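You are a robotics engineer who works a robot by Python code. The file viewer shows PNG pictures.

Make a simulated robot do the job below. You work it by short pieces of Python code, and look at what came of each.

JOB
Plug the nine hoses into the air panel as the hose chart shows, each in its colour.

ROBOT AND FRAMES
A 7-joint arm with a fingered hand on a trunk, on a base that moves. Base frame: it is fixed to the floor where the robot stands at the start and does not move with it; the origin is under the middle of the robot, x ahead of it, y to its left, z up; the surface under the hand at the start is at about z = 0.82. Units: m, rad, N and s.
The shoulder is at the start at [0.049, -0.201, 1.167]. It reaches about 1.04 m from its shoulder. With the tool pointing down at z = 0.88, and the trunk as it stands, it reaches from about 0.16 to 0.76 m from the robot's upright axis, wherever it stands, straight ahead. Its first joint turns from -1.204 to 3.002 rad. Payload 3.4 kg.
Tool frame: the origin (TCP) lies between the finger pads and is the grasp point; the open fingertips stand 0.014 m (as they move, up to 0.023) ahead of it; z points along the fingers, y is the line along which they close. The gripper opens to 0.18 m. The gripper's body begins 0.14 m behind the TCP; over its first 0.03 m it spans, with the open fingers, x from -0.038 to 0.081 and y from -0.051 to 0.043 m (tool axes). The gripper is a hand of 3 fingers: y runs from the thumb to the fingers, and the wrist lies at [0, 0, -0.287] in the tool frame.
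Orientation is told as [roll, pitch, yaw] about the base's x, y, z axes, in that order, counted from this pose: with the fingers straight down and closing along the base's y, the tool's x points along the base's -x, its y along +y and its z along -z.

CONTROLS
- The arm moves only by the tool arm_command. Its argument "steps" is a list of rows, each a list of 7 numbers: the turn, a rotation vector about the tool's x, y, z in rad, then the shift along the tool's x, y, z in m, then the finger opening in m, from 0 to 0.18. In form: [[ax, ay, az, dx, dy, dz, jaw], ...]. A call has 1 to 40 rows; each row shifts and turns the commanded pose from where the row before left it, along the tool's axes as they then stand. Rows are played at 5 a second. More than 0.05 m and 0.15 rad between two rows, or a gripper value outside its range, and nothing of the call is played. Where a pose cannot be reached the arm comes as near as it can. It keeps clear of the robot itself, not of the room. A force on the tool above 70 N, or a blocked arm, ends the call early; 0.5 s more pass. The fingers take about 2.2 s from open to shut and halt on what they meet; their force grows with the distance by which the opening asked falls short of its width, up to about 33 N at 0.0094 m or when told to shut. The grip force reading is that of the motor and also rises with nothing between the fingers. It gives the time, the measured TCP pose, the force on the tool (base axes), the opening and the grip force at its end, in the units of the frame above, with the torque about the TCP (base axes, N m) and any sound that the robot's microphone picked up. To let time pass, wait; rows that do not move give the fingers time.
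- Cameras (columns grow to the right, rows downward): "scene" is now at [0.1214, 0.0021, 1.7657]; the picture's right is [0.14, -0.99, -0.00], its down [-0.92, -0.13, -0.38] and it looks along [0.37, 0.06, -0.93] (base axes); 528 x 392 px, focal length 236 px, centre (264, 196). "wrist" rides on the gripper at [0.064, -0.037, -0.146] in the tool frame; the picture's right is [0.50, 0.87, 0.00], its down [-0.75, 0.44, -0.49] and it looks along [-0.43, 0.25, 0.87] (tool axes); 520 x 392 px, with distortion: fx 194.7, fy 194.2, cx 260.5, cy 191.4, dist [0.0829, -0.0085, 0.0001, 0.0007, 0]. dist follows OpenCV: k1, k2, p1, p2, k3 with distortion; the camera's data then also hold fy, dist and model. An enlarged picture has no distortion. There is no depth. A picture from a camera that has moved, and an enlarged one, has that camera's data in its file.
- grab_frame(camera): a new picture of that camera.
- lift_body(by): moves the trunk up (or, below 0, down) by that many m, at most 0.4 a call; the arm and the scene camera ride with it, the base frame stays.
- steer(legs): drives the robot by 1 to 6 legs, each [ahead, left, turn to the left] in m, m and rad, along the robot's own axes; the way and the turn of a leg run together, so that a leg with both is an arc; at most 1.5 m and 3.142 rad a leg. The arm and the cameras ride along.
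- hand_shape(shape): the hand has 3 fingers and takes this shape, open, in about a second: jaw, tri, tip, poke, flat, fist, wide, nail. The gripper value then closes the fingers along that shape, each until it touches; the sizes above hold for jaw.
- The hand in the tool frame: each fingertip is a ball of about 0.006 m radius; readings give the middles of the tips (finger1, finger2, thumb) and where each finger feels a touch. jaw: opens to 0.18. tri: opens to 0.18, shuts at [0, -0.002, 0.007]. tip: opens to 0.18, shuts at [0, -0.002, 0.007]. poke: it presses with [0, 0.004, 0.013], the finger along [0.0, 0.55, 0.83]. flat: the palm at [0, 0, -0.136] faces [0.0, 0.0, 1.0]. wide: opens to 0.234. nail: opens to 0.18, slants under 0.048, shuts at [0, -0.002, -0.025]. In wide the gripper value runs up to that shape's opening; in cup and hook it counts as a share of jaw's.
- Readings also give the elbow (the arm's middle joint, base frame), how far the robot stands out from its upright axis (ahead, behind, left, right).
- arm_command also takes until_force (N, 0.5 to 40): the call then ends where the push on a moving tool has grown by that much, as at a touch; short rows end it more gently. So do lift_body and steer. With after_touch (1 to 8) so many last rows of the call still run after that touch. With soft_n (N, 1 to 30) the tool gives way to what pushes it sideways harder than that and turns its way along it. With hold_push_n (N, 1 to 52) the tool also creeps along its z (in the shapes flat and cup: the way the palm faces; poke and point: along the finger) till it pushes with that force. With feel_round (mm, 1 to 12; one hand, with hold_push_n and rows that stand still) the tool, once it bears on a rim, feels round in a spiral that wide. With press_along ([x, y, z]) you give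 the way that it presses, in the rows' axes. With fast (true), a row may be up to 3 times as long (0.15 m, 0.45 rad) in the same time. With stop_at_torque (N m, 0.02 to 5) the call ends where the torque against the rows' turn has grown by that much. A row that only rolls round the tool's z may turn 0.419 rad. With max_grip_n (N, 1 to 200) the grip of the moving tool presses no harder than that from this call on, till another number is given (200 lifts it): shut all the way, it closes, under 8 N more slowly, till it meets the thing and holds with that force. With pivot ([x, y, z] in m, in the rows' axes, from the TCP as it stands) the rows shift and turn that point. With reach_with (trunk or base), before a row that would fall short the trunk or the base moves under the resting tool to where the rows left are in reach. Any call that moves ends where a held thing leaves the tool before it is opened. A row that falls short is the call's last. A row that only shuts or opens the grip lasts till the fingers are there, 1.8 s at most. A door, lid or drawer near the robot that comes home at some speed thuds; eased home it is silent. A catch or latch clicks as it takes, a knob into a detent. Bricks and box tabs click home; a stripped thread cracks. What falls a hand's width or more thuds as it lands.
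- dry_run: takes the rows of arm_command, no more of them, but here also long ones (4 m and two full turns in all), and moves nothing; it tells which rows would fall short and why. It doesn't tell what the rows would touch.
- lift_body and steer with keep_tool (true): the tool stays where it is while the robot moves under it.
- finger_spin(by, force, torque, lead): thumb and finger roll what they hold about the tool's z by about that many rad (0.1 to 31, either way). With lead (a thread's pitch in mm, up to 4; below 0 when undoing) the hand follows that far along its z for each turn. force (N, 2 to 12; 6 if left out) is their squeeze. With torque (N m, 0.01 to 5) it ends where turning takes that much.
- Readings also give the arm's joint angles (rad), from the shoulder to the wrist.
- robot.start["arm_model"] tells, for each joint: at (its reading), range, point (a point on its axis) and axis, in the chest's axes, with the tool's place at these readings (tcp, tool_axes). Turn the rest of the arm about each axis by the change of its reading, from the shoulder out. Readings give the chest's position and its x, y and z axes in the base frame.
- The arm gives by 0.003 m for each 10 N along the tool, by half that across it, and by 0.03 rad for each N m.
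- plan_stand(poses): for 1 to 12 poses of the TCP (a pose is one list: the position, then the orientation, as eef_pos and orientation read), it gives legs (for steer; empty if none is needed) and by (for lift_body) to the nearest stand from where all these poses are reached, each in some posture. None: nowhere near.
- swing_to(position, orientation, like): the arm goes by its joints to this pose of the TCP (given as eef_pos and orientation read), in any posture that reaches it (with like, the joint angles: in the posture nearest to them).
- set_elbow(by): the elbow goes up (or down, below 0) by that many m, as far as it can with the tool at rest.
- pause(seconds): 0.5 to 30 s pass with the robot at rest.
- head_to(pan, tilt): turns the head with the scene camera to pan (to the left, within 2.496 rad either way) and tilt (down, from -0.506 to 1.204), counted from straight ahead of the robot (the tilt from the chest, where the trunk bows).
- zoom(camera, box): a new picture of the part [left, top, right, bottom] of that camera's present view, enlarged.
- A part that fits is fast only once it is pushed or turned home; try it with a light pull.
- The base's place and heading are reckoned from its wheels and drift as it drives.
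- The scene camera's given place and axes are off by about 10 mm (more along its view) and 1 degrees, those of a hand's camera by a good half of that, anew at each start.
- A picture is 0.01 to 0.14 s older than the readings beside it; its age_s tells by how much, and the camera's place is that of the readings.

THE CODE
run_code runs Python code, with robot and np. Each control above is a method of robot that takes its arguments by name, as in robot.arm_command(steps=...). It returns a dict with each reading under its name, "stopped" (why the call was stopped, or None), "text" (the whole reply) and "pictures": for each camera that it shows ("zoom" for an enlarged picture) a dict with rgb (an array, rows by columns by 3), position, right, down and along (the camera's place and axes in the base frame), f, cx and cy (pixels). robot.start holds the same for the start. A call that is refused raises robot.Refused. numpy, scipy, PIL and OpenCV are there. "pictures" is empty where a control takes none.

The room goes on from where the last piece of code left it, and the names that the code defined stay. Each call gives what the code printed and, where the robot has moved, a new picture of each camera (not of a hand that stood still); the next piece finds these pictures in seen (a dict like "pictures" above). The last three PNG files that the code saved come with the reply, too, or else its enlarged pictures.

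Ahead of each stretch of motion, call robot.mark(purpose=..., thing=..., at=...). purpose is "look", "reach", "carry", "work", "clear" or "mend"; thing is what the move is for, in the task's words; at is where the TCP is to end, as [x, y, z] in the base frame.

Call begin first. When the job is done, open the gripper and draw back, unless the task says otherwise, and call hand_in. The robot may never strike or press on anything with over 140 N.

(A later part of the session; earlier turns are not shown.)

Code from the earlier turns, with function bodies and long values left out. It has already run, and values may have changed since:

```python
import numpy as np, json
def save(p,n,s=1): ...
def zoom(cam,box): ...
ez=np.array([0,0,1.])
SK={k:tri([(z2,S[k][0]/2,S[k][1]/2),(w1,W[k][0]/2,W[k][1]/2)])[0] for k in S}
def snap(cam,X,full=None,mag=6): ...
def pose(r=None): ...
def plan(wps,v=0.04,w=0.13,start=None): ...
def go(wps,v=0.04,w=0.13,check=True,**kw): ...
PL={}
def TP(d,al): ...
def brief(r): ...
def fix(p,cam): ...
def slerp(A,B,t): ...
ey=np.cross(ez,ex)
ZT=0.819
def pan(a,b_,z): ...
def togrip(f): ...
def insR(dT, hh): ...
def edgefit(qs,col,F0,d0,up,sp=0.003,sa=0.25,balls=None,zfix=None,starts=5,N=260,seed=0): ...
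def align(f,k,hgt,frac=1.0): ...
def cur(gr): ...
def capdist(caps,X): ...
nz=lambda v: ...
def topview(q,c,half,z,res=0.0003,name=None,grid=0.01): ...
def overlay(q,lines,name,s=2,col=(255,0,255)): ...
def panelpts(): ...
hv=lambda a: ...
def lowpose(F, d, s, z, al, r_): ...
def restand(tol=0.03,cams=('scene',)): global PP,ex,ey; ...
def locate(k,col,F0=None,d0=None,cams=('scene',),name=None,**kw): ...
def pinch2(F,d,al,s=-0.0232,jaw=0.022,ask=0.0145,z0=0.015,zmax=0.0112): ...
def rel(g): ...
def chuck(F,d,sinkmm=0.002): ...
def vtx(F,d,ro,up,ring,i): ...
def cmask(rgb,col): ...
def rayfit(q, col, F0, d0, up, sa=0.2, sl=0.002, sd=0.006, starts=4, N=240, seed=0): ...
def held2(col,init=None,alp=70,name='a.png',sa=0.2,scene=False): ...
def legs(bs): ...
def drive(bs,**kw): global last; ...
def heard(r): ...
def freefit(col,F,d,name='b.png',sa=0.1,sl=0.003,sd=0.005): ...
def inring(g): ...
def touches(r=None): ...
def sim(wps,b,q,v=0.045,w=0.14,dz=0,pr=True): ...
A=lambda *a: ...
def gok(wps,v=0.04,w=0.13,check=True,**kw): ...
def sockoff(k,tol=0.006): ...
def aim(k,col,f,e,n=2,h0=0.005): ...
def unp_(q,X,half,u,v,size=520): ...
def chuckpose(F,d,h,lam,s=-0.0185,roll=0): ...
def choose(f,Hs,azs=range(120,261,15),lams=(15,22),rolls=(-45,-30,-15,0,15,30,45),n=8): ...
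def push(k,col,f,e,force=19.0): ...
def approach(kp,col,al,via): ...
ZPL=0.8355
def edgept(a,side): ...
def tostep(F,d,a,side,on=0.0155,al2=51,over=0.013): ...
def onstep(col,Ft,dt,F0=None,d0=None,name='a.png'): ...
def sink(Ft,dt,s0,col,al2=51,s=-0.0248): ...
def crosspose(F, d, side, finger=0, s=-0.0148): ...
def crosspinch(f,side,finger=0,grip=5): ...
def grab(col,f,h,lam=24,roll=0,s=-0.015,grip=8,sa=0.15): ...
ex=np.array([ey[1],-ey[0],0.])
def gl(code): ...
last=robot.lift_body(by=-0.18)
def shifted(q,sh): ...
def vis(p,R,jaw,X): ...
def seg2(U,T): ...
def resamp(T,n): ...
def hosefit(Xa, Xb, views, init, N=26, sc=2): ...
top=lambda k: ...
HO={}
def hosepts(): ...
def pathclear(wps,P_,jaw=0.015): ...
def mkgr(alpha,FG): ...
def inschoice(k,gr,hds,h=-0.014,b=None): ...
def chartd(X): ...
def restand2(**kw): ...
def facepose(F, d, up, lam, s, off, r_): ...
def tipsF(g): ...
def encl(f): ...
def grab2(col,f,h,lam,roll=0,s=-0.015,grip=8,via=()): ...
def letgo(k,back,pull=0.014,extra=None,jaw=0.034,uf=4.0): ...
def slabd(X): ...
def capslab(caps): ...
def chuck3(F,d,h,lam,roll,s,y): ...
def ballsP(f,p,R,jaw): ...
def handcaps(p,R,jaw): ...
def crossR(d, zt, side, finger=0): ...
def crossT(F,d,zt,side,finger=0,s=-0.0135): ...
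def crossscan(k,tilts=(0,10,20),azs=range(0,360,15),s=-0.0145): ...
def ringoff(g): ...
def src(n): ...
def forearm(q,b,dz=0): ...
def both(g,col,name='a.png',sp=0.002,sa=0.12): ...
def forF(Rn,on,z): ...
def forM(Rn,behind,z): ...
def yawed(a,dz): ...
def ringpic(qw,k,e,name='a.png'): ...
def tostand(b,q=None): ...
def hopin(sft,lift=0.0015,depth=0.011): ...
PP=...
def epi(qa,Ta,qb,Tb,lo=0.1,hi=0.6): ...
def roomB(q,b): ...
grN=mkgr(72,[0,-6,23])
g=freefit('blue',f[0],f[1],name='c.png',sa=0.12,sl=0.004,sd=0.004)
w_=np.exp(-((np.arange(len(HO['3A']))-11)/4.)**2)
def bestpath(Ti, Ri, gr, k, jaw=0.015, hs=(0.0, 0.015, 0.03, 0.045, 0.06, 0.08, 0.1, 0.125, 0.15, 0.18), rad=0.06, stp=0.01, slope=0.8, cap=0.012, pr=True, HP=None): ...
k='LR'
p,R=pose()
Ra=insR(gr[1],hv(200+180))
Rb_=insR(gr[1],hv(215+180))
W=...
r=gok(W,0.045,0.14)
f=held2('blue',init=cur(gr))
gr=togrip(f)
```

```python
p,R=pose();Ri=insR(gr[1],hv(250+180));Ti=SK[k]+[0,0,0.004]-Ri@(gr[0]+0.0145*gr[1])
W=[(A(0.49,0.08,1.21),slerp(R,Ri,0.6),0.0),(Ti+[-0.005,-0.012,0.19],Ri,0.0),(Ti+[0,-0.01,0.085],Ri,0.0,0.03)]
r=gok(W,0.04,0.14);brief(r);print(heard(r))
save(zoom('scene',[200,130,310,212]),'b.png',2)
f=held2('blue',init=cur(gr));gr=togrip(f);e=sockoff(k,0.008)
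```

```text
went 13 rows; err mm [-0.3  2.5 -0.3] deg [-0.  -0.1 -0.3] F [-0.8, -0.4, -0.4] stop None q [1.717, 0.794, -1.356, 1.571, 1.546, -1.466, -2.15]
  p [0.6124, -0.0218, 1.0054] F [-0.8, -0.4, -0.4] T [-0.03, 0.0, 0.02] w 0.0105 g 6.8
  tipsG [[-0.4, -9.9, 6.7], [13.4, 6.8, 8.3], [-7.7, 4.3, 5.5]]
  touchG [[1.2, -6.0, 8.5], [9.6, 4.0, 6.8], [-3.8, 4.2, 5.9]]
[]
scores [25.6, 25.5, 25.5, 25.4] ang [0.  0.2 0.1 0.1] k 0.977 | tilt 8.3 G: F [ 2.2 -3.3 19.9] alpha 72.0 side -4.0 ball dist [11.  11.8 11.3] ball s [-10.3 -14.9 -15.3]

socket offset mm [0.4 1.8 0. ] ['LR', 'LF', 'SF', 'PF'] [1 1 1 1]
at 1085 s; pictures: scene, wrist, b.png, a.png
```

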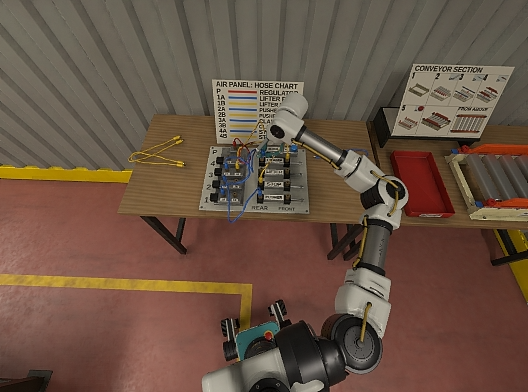

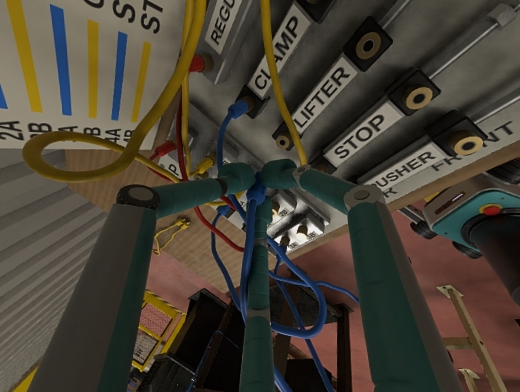

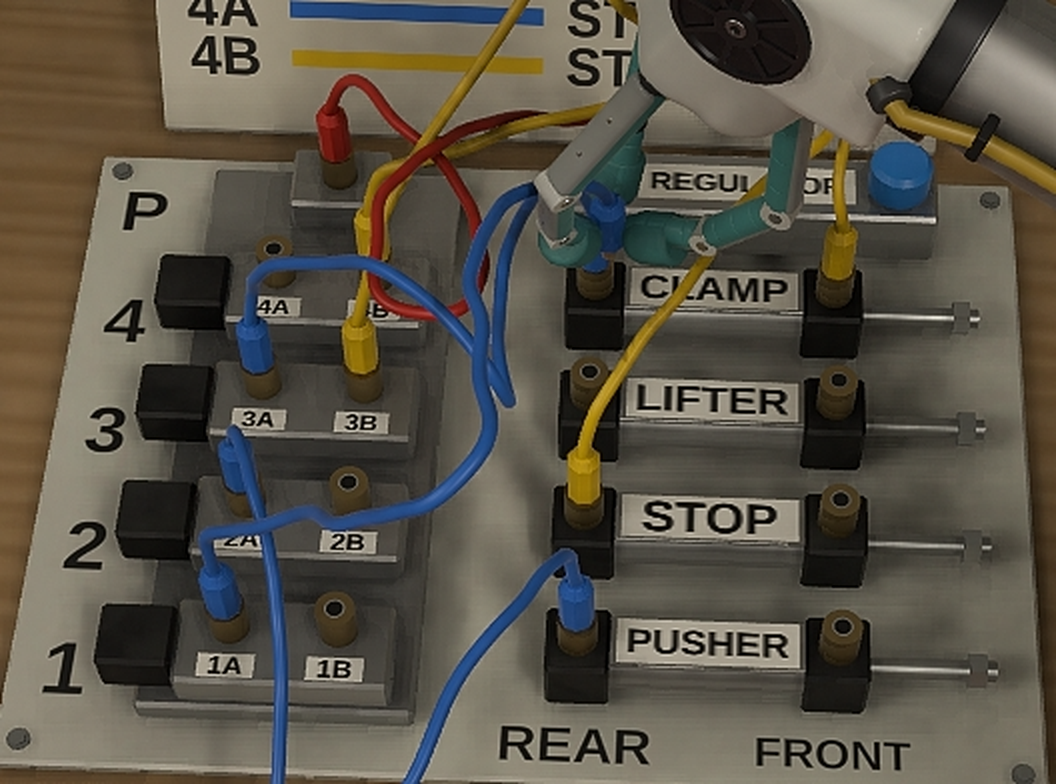

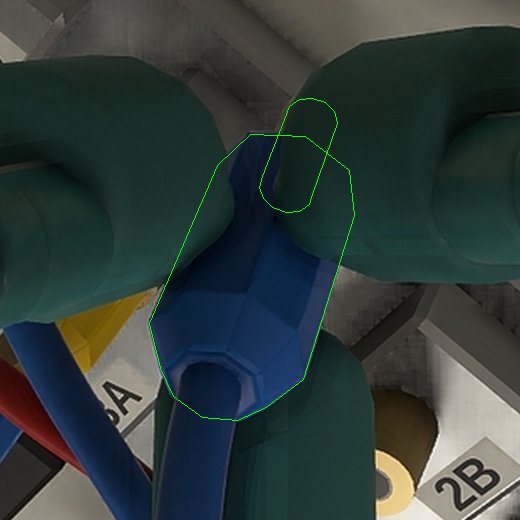

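```python
Ri=insR(gr[1],hv(252+180));Ti=SK[k]+e+[0,0,0.008]-Ri@(gr[0]+0.0145*gr[1])
pts,_=bestpath(Ti,Ri,gr,k,hs=(0,0.012,0.025,0.04,0.055),stp=0.005,rad=0.03)
r=gok([(X,Ri,0.0) for X in pts[:-1:2]]+[(Ti,Ri,0.0)],0.014,0.1,check=False);brief(r)
save(zoom('scene',[200,130,310,212]),'b.png',2)
f=held2('blue',init=cur(gr),scene=True);e=sockoff(k,0.008);print('tip off',((f[0]+0.0142*f[1]-SK[k]-e)*1000).round(1))
ringpic(fix(snap('wrist',f[0]-0.004*f[1],mag=6),'wrist'),k,e,'c.png')
```

```text
clear [2, 0, -4, 4, 9] offsets [(0, 0), (-5, -5), (-5, 5), (0, 0), (-10, 0)]
went 7 rows; err mm [ 0.8  0.9 -1.8] deg [0.1 0.1 0.2] F [0.3, 0.1, 0.8] stop None q [1.609, 0.716, -1.368, 1.379, 1.616, -1.429, -2.278]
  p [0.6165, -0.0111, 0.9217] F [0.3, 0.1, 0.8] T [-0.01, -0.02, 0.01] w 0.0104 g 6.8
  tipsG [[-1.0, -10.2, 6.1], [13.5, 5.1, 8.5], [-7.7, 4.3, 5.5]]
  touchG [[-0.3, -5.4, 8.0], [10.4, 5.0, 7.4], [-4.1, 3.7, 5.8]]
scores [24.6, 24.6, 24.6, 24.5] ang [0.  0.1 0.  0.1] k 0.983 | tilt 3.9 G: F [-0.5 -3.4 21.4] alpha 74.3 side -7.0 ball dist [10.9 13.   9.7] ball s [-12.7 -16.3 -16.4]

socket offset mm [ 2.  -0.2  0. ] ['LF', 'SF'] [1 1]
tip off [2.8 2.7 4.9]
at 1090 s; pictures: scene, wrist, b.png, a.png, c.png
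```

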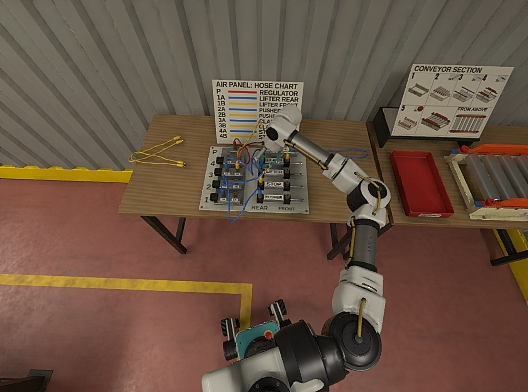

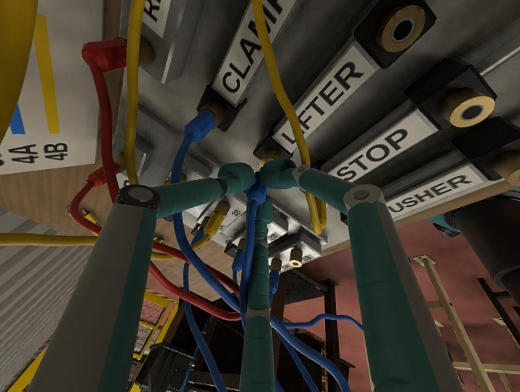

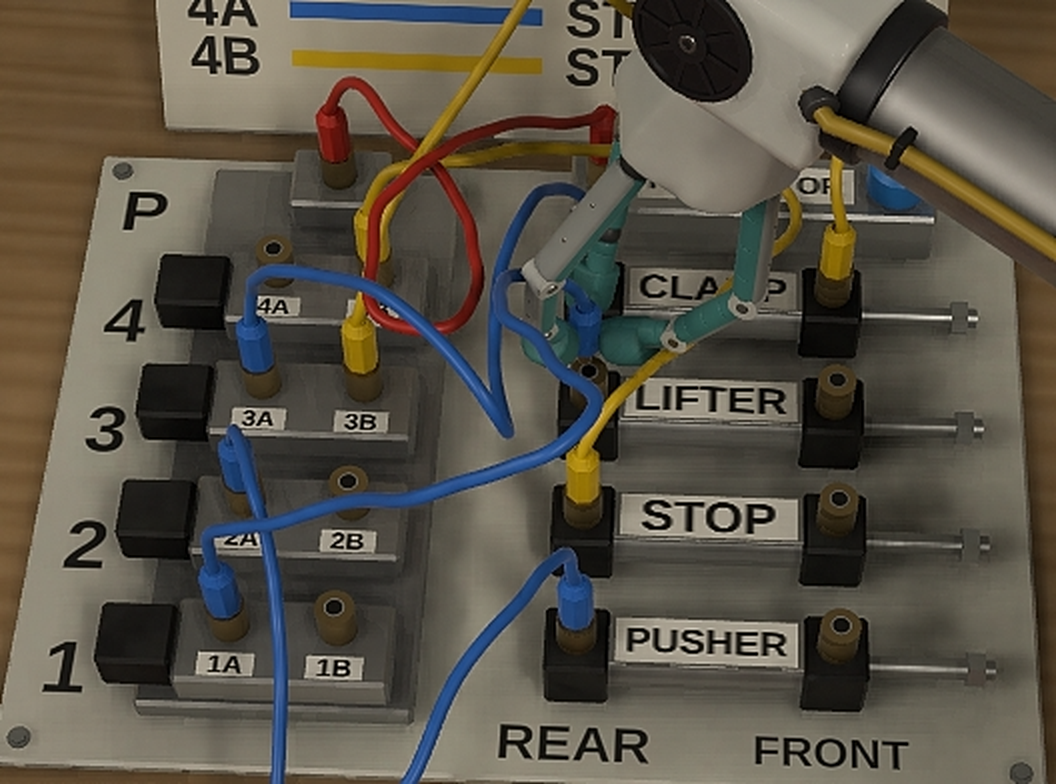

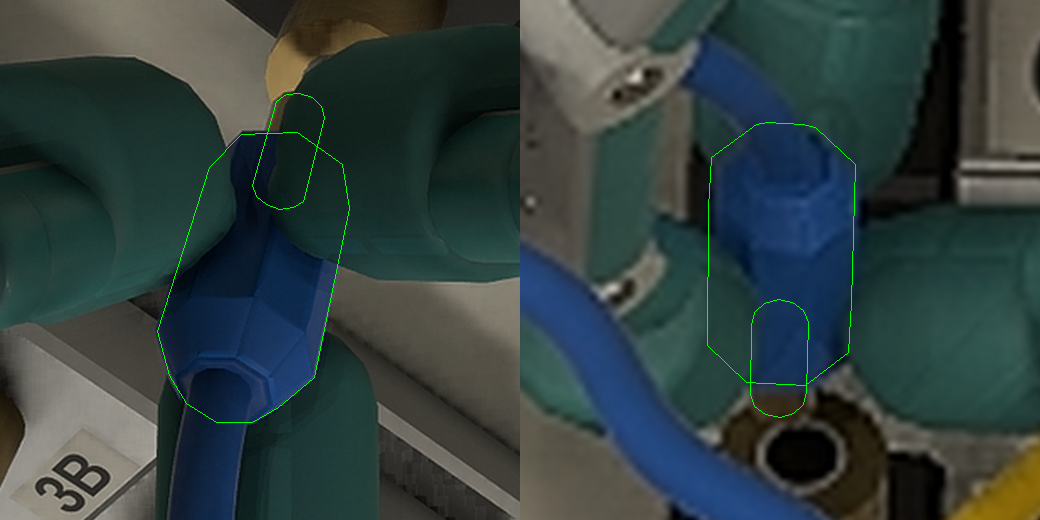

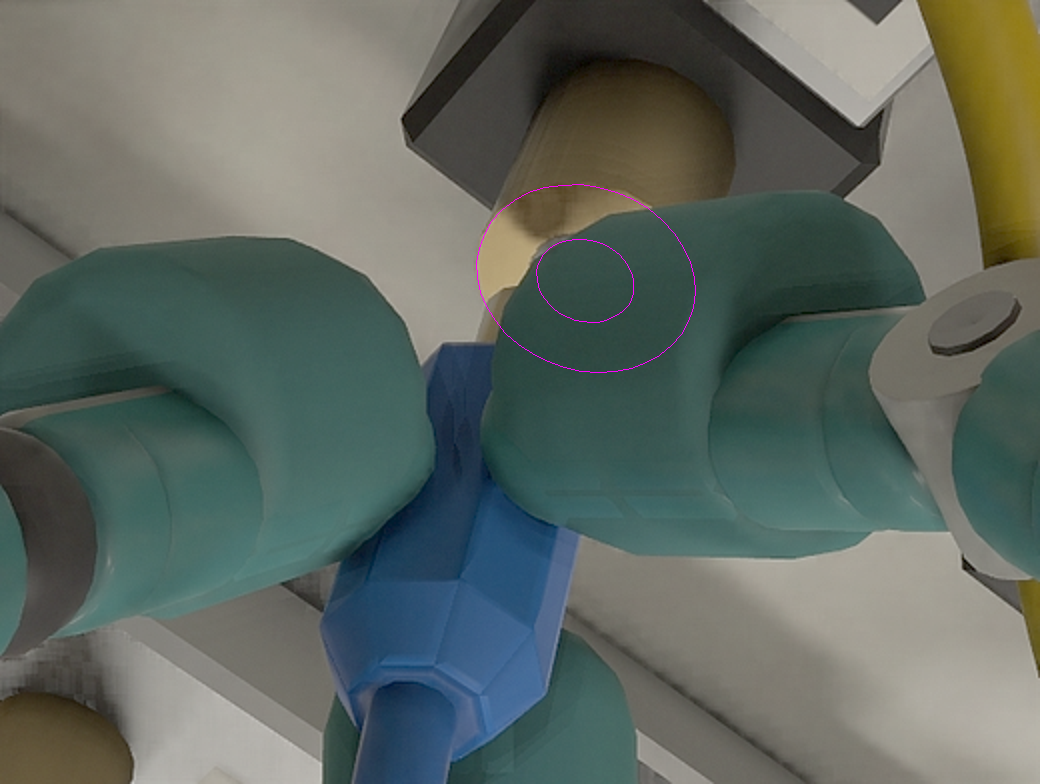

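```python
def feed(k,col,f,e,h0=0.003,frac=1.0):
    T,R2,gr=align(f,k,h0,frac);T=T+e
    r=gok([(T,R2,None)],v=0.01,w=0.08,check=False)
    f=held2(col,init=cur(gr),name='b.png',sa=0.08);off=f[0]+0.0142*f[1]-SK[k]-e;print('tip off',(off*1000).round(1));gr=togrip(f)
    if np.linalg.norm(off[:2])>0.0045 or last['gripper_width']<0.006: return f,off
    p,R=pose();c=-0.85*off*[1,1,0]
    r=go([(p+c-[0,0,0.0004],R,None),(p+c-[0,0,off[2]+0.010],R,None)],v=0.0028,until_force=4.5,check=False);brief(r)
    f=held2(col,init=cur(gr),sa=0.1,scene=True);off=f[0]+0.0142*f[1]-SK[k]-e;print('tip off mm',(off*1000).round(1));return f,off
robot.mark(purpose='work',thing='blue plug into LIFTER REAR',at=(SK[k]+[0,0,0.022]).tolist())
f,off=feed(k,'blue',f,e)
```

```text
went 1 rows; err mm [-0.2 -2.4 -0.3] deg [ 0.2 -0.1 -0. ] F [-0.2, -0.1, 0.7] stop None q [1.62, 0.665, -1.365, 1.272, 1.66, -1.496, -2.32]
scores [25.6, 25.5, 25.4, 25.3] ang [0.  0.1 0.2 0.1] k 0.977 | tilt 0.0 G: F [-0.  -0.8 20.1] alpha 74.5 side -7.0 ball dist [13.  12.1  9.5] ball s [-10.8 -14.3 -14.4]
tip off [ 0.1 -0.4  5. ]
went 6 rows; err mm [0.7 2.2 3.7] deg [-0.  -0.1 -0.1] F [-0.4, -0.4, -1.8] stop stopped in row 6: the force on the tool changed by as much as was asked; the commanded pose now lies on the row's line, as far along as the tool got q [1.602, 0.667, -1.363, 1.278, 1.649, -1.484, -2.32]
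  p [0.6164, -0.013, 0.9086] F [-0.4, -0.4, -1.8] T [-0.01, -0.02, -0.01] w 0.01 g 7.2
  tipsG [[-1.0, -10.2, 6.1], [13.5, 5.1, 8.5], [-7.7, 4.3, 5.5]]
  touchG [[0.7, -6.4, 7.8], [9.3, 4.9, 7.9], [-4.0, 3.7, 5.6]]
  > stopped in row 6: the force on the tool changed by as much as was asked; the commanded pose now lies on the row's line, as far along as the tool got
scores [24.3, 24.3, 24.2, 24.0] ang [0.  0.2 0.2 0.2] k 0.981 | tilt 0.4 G: F [ 0.3 -3.5 21.4] alpha 74.9 side -7.0 ball dist [10.8 12.3 10.6] ball s [-12.7 -16.2 -16.2]
tip off mm [-0.6  0.2 -8.2]
at 1093 s; pictures: scene, wrist, b.png, a.png
```

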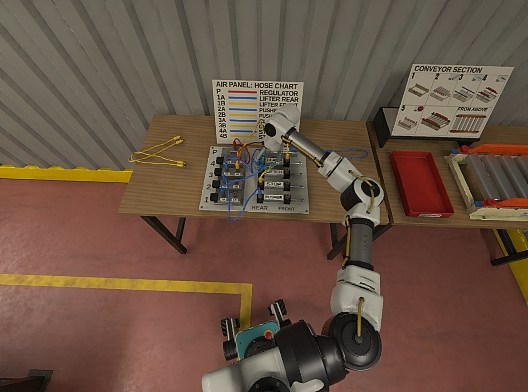

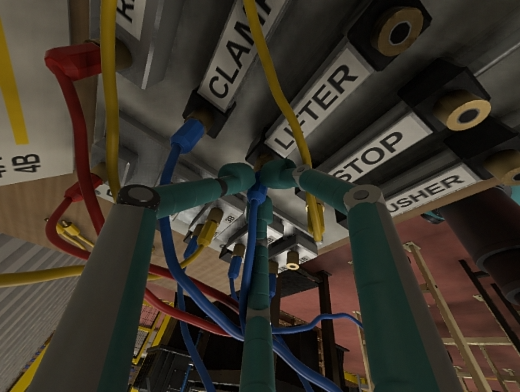

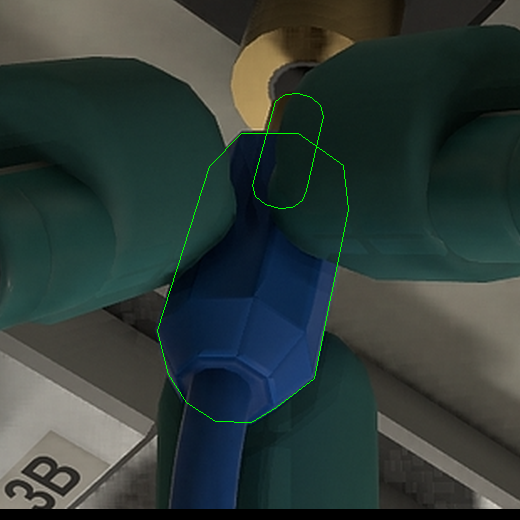

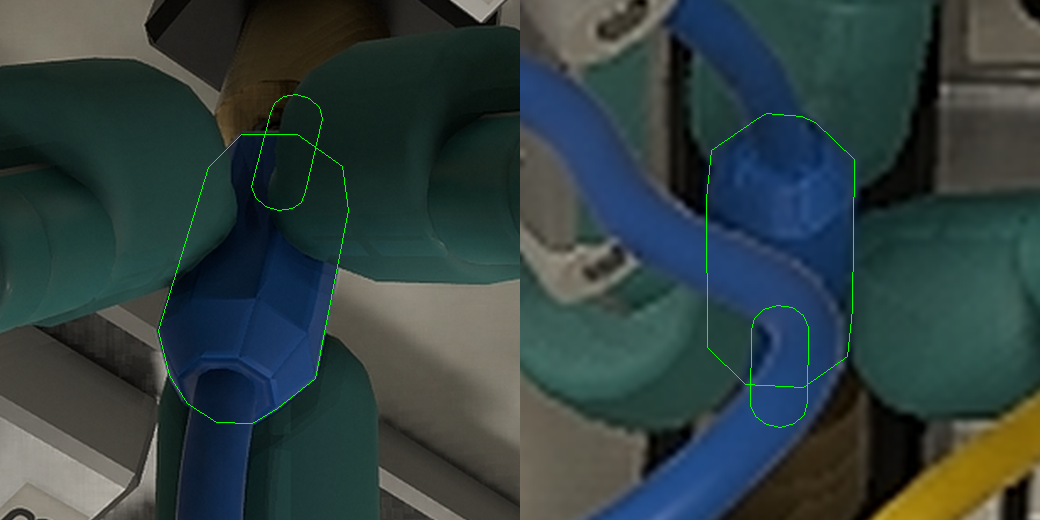

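```python
sn=push(k,'blue',f,e);print(sn)
if sn:
    p,R=pose();back=A(-0.004,-0.012,0)
    r=letgo(k,back,pull=0.012,jaw=0.027,extra=[(p+[-0.012,-0.02,0.13],R,0.027)]);PP=panelpts()
    save(zoom('scene',[200,130,310,212]),'a.png',2)
```

```text
went 10 rows; err mm [ 0.8 -0.5 10.7] deg [-0.3  0.3  0.3] F [-3.3, -0.9, 12.2] stop None q [1.583, 0.663, -1.358, 1.265, 1.641, -1.468, -2.334]
  p [0.6175, -0.0135, 0.9003] F [-3.3, -0.9, 12.2] T [0.03, 0.05, 0.02] w 0.0112 g 6.9
  tipsG [[0.1, -9.2, 7.0], [13.9, 7.2, 7.8], [-6.5, 3.7, 6.1]]
  touchG [[2.2, -5.6, 7.8], [9.8, 5.9, 8.9], [-3.1, 3.5, 6.1]]
  > heard: snap
went down mm 8.3 of 8.0
True
pull: F [-0.4, -0.1, -5.2] rose mm 3.1 ['mean force: [-2.02, 0.22, -2.22]']
went 6 rows; err mm [ 1.5 -1.  -0.2] deg [-0.1 -0.  -0.1] F [0.4, 0.8, -0.2] stop None q [1.761, 0.689, -1.293, 1.283, 1.721, -1.669, -2.285]
heard []
at 1103 s; pictures: scene, wrist, a.png
```

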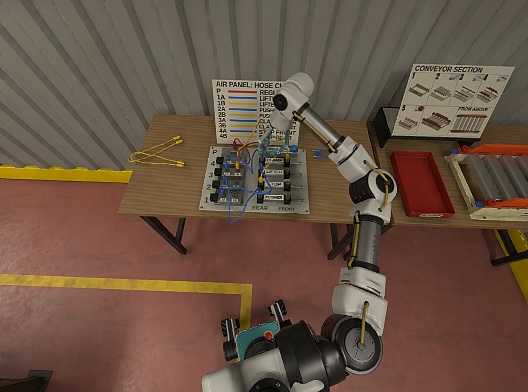

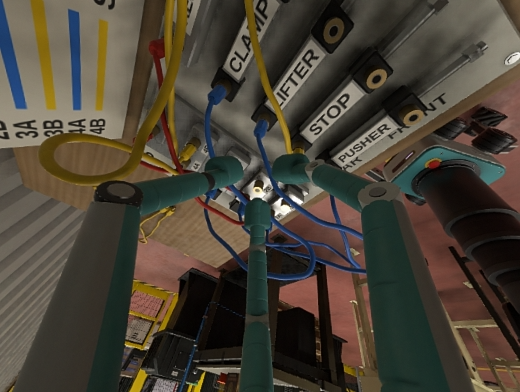

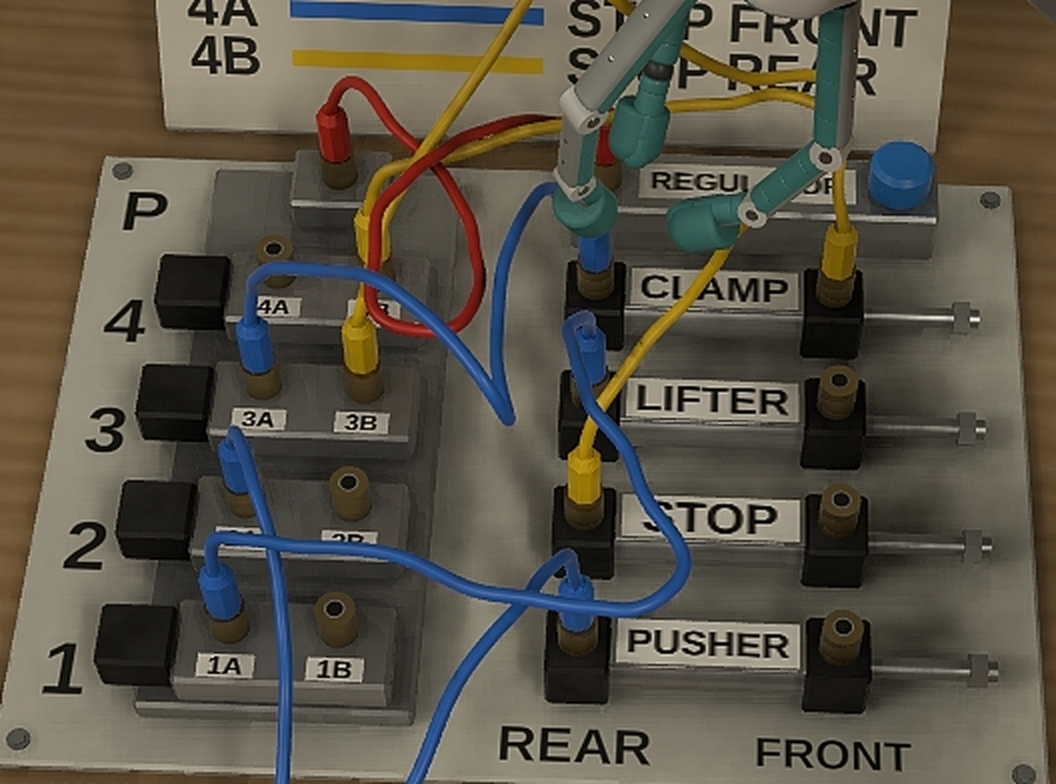

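```python
QS3=fix(zoom('scene',[195,125,327,223]),'scene');save(QS3,'b.png',2)
p,R=pose();Ru=TP(hv(262),np.radians(-14))
robot.mark(purpose='reach',thing='yellow hose plug',at=[0.63,0.40,0.86])
r=gok([(A(0.585,-0.04,1.11),R,0.025),(A(0.46,0.03,1.15),Ru,0.024)],0.045,0.14)
drive([[0.02,0.42,0.15]])
sh2=restand2(cams=('scene',));print(sh2)
QS4=fix(zoom('scene',[235,135,411,266]),'scene');save(QS4,'a.png',2)
```

```text
went 7 rows; err mm [-2.8 -1.3 -2.3] deg [0.  0.1 0. ] F [-0.2, 0.0, -1.0] stop None q [1.915, 0.67, -1.227, 1.7, 1.826, -1.787, -2.0]
base [0.011, 0.4322, 0.155] None tcp [0.6438, 0.4078, 1.1478] g 0.1 0.0243
scene 4A [-0.4  1.2] 0.81 | 
rms mm 0.054 max 0.37 cal [[ 1.8 -4.3  5.6  6.5  3.7  3.4]
 [ 0.5  1.2  2.4 -3.9  9.7 -6.6]] sd wrist [0.3 0.3 0.6 0.5 0.5 0.7] stands [[  5.5 -10.6 -10. ]
 [  5.2  -7.9  -5.4]
 [  4.6  -7.6  -5.7]
 [  4.8  -7.6  -5.6]
 [  5.6  -8.7  -7.5]
 [  0.8 -10.6  -9. ]
 [ -2.6  -7.6  -5.1]
 [ -0.9  -8.5  -2.4]
 [  1.6  -9.8  -4.2]
 [ -0.5  -7.9  -8.5]
 [ -2.8  -5.7  -4.1]
 [ -0.5   0.6   4.7]
 [ -0.7  -3.3   0.4]
 [ -0.4  -4.    0.5]
 [  0.5  -3.    1.6]
 [ -0.2  -1.9   1.9]
 [  1.4  -2.4   5.4]
 [  0.7  -2.9   4.5]
 [ -0.8  -3.1   2.7]
 [  1.4  -3.3   4.7]
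 [  1.9  -5.2   3.4]
 [  1.7  -1.5   9.8]] sd sock [0.96 1.56 0.52]
panel shift mm [-1.4  1.7] deg -0.52 1
[-0.00142808  0.00166291 -0.00000697]
at 1109 s; pictures: scene, wrist, b.png, a.png
```

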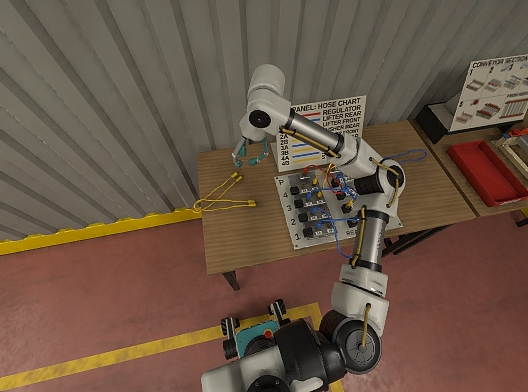

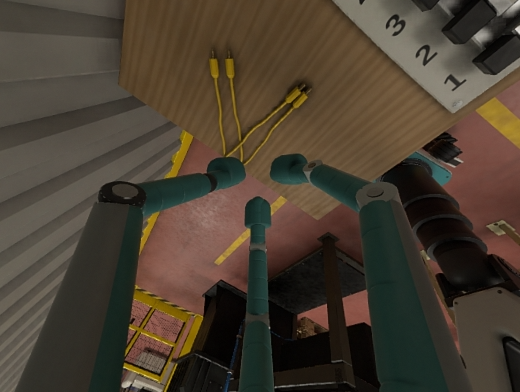

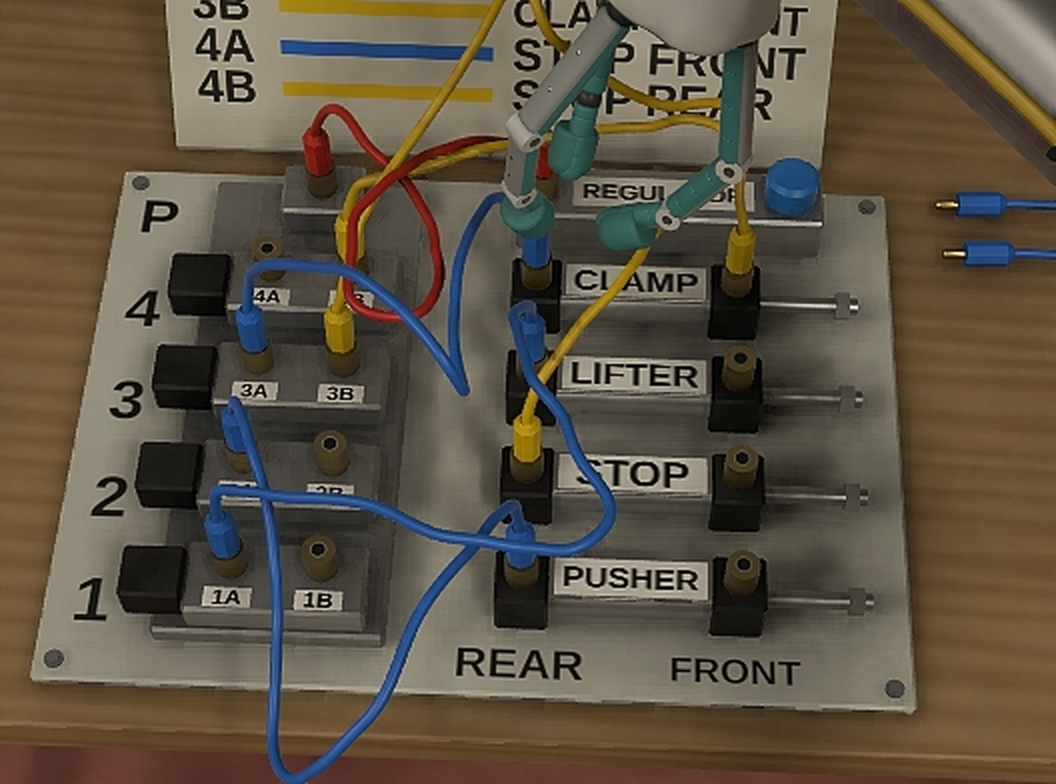

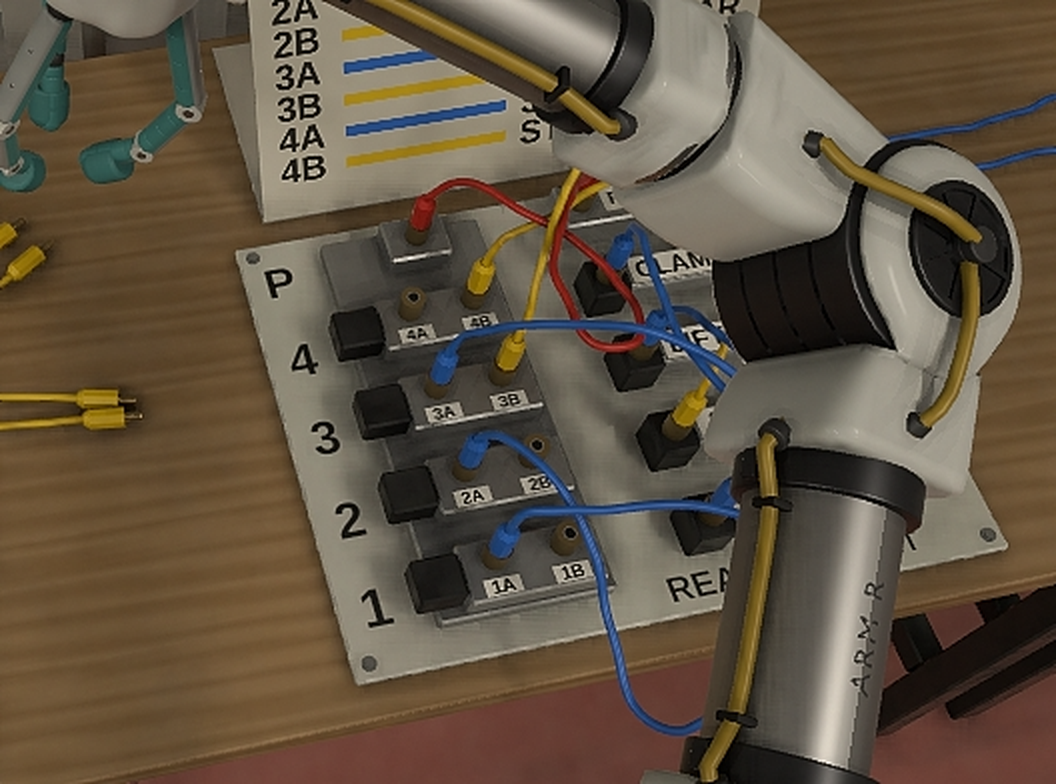

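```python
qs=fix(zoom('scene',[180,158,268,223]),'scene');save(qs,'a.png',2)
qw=fix(zoom('wrist',[170,35,350,171]),'wrist');save(qw,'b.png',2)
topview(qs,(0.70,0.50),0.17,0.822,res=0.0004,name='c.png',grid=0.01)
print(ex,ey)
```

```text
[0.99829309 0.058403   0.        ] [-0.058403    0.99829309  0.        ]
at 1109 s; pictures: a.png, b.png, c.png
```

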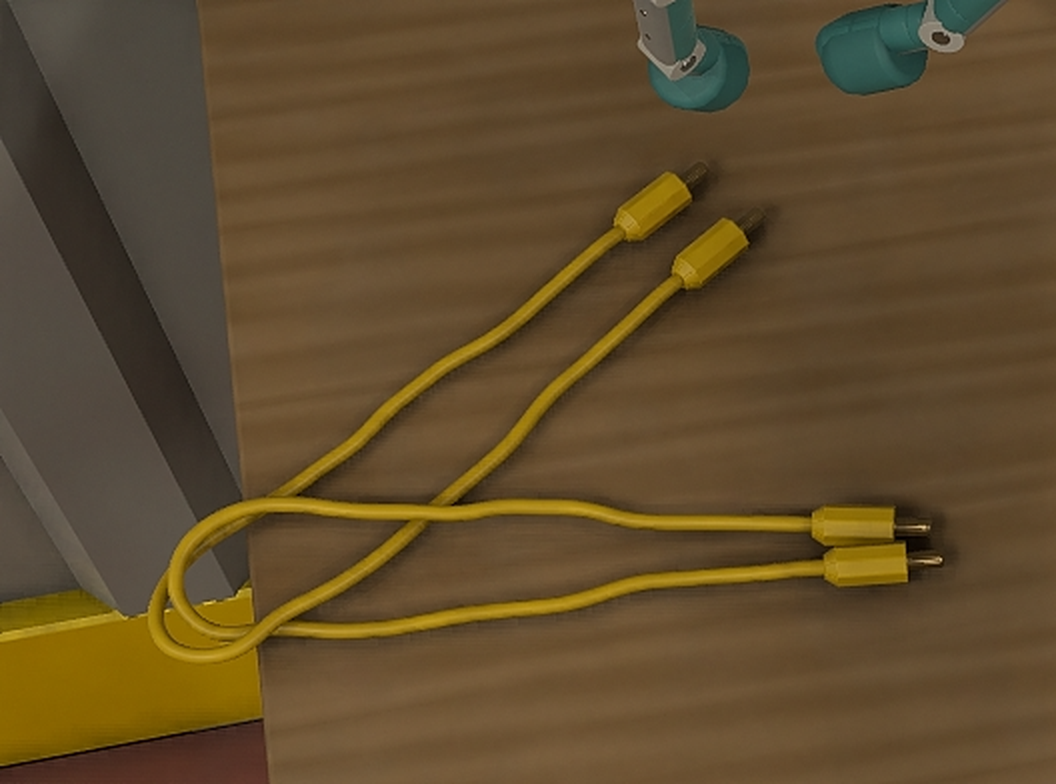

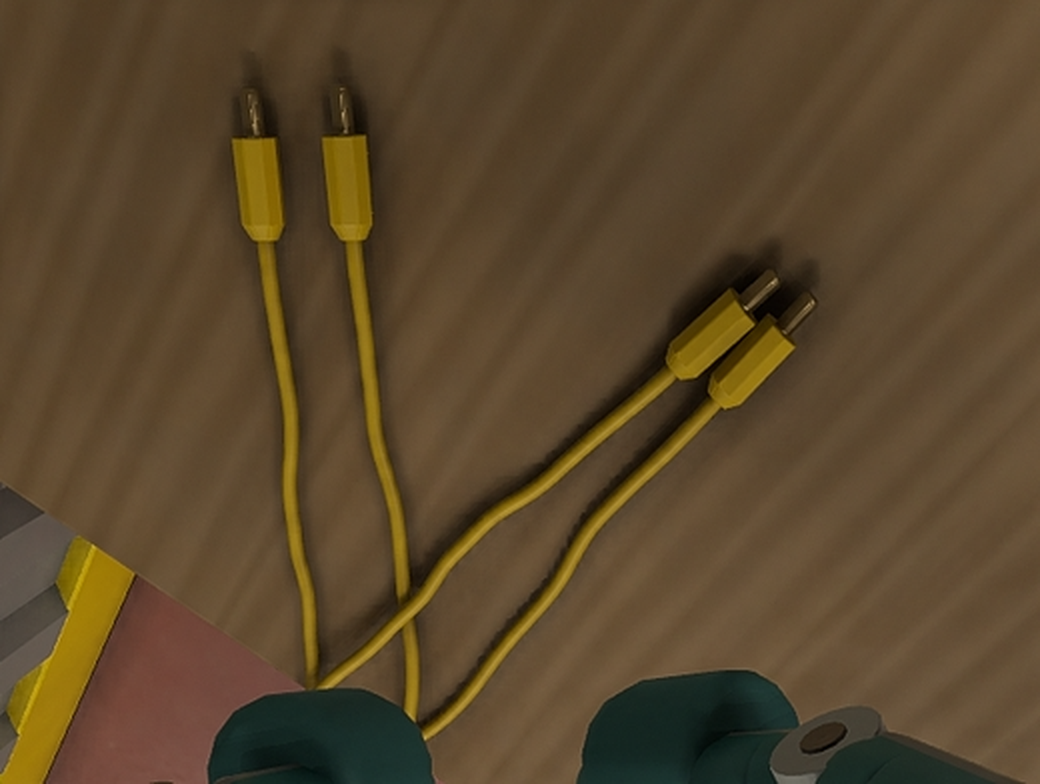

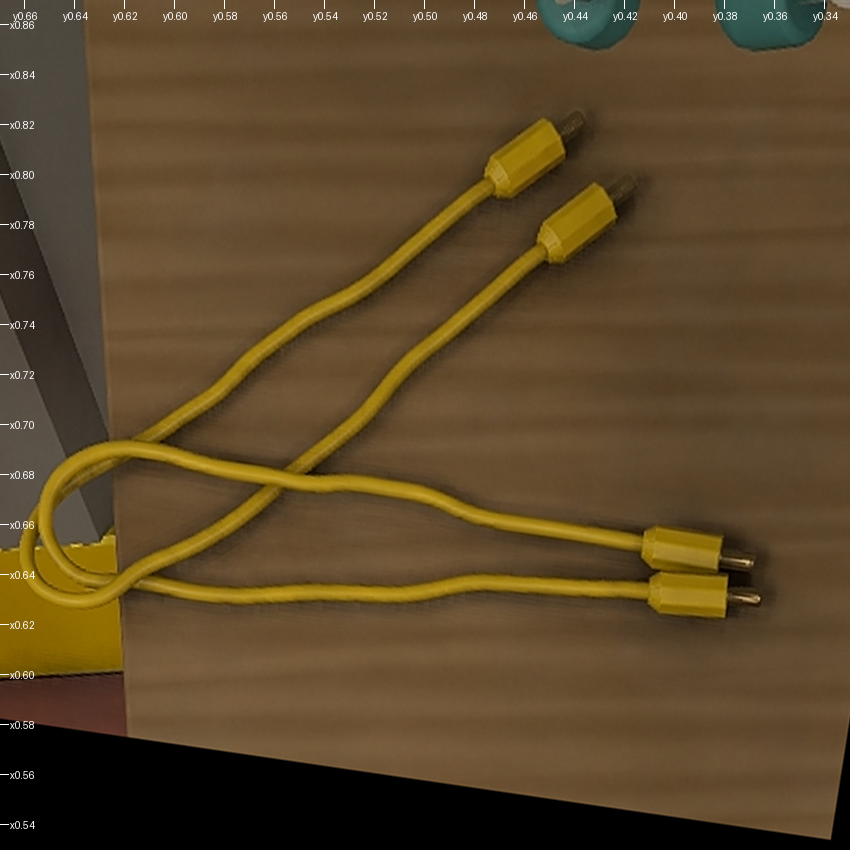

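```python
def edgept(a,side): return pan(a,0.390 if side>0 else -0.0985,ZPL)
for k_,(x,y,h) in {'Y4a':(0.787,0.427,306),'Y4b':(0.812,0.449,305),'Y3a':(0.629,0.380,268),'Y3b':(0.646,0.382,263)}.items():
    F0=A(x,y,ZT+0.0075);qs2=[fix(snap('scene',F0),'scene'),fix(snap('wrist',F0,mag=6),'wrist')]
    PL[k_]=edgefit(qs2,'yellow',F0,hv(h),ez,sp=0.002,sa=0.05,zfix=ZT+0.0078,starts=2);print(k_,PL[k_][0].round(4),np.degrees(np.arctan2(PL[k_][1][1],PL[k_][1][0])).round(1))
    PL[k_]=(np.r_[PL[k_][0][:2],ZT+0.0078],nz(PL[k_][1]*[1,1,0]),PL[k_][2])
F,d=PL['Y4a'][:2];T,Rp=lowpose(F,d,-0.0245,0.024,45,0.017)
Ft=edgept(0.25,1)+0.0145*(-ey);T2,R2=lowpose(Ft,-ey,-0.0248,0.0105,51,0.0182)
p,R=pose();via=[(A(0.72,0.46,1.0),slerp(R,Rp,0.55),0.022)]
print(robot.dry_run(steps=plan(via+[(T+[0,0,0.04],Rp,0.022),(T,Rp,0.022),(T2,R2,0.022)]))['text'][:400])
```

```text
scores [np.float64(39.3), np.float64(38.7)] tip spread mm [0.  0.1] ang [0.  0.2]
Y4a [0.7851 0.4302 0.8268] -51.8
scores [np.float64(38.4), np.float64(38.4)] tip spread mm [0. 0.] ang [0.  0.1]
Y4b [0.8107 0.4505 0.8264] -53.5
scores [np.float64(42.6), np.float64(42.5)] tip spread mm [0.  0.1] ang [0.  0.1]
Y3a [0.6292 0.3817 0.8261] -93.2
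scores [np.float64(47.9), np.float64(47.7)] tip spread mm [0. 0.] ang [0.  0.1]
Y3b [0.6446 0.3843 0.8261] -99.2
every row is in reach
fingertips at the last pose, as now bent (base frame): [[0.708, 0.261, 0.851], [0.69, 0.277, 0.83], [0.722, 0.279, 0.83]]
at 1109 s; pictures: scene, wrist, 3390_zoom.png, 3392_zoom.png, 3394_zoom.png
```

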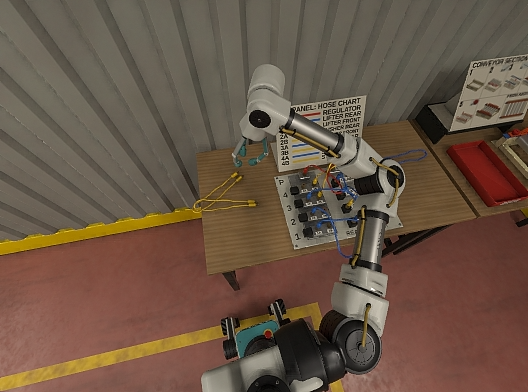

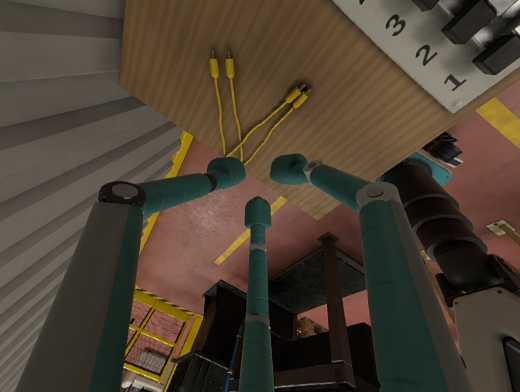

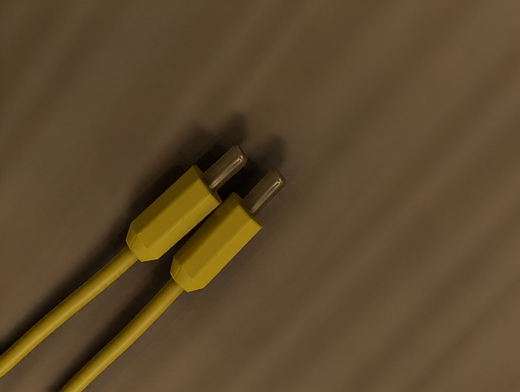

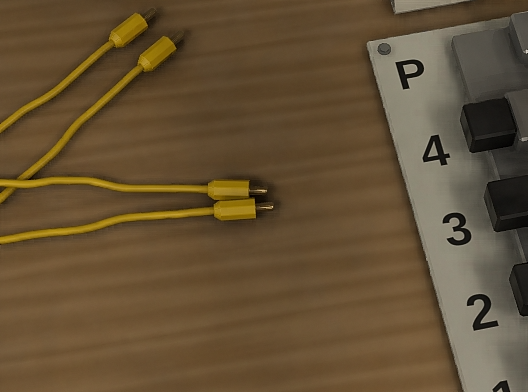

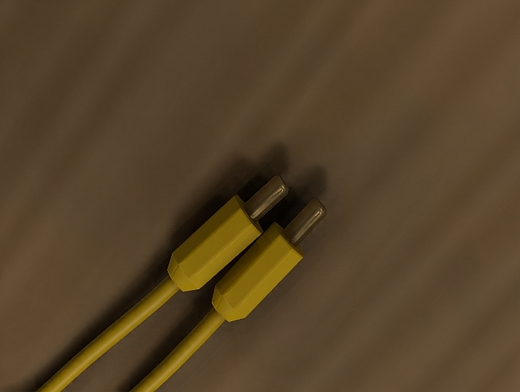

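```python
f=approach('Y4a','yellow',45,via)
sh=restand2(cams=('scene',));print(sh)
QS4=fix(zoom('scene',[255,145,411,261]),'scene');save(QS4,'a.png',2)
qe=fix(snap('wrist',edgept(0.24,1),mag=3.5),'wrist')
if qe is not None: overlay(qe,[[pan(a,0.390,0.8275) for a in (0.1,0.2,0.3)],[pan(a,0.390,ZT) for a in (0.1,0.2,0.3)]],'c.png')
```

```text
went 14 rows; err mm [-3.5 -0.7 -0.3] deg [ 0.1 -0.  -0. ] F [0.4, 0.1, -0.4] stop None q [1.688, 0.077, -2.03, 1.297, 1.133, -1.672, -2.897]
[0.4722, 0.2986, 1.1691]
Y4a [0.7847 0.4278 0.8268] dir -51.9 pitch 0.0 rms 0.16 moved [-0.4 -2.4  0. ]
[[ -9.8  -1.1  41.4]
 [-28.2 -15.   23.5]
 [-28.1  13.4  23.5]]
scene 4A [-0.1  0.1] 0.79 | scene LF [ 0.8 -0.1] 0.76 | 
rms mm 0.054 max 0.37 cal [[ 1.8 -4.3  5.6  6.5  3.7  3.4]
 [ 0.5  1.2  2.4 -3.9  9.7 -6.6]] sd wrist [0.3 0.3 0.6 0.5 0.5 0.7] stands [[  5.1 -10.5 -12.8]
 [  4.8  -7.8  -8.2]
 [  4.2  -7.5  -8.5]
 [  4.4  -7.5  -8.4]
 [  5.2  -8.5 -10.2]
 [  0.4 -10.4 -11.7]
 [ -3.   -7.4  -7.9]
 [ -1.3  -8.3  -5.2]
 [  1.3  -9.6  -7. ]
 [ -0.9  -7.8 -11.3]
 [ -3.1  -5.6  -6.8]
 [ -0.9   0.7   1.9]
 [ -1.1  -3.1  -2.4]
 [ -0.8  -3.9  -2.3]
 [  0.1  -2.9  -1.1]
 [ -0.6  -1.8  -0.9]
 [  1.   -2.3   2.6]
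 [  0.3  -2.7   1.8]
 [ -1.2  -3.   -0.1]
 [  1.   -3.2   1.9]
 [  1.5  -5.    0.7]
 [  1.3  -1.4   7. ]] sd sock [0.71 0.82 0.52]
panel shift mm [ 0.3 -0.2] deg 0.16 2
[ 0.0003067  -0.00015443  0.00000149]
at 1113 s; pictures: scene, wrist, b.png, a.png, c.png
```

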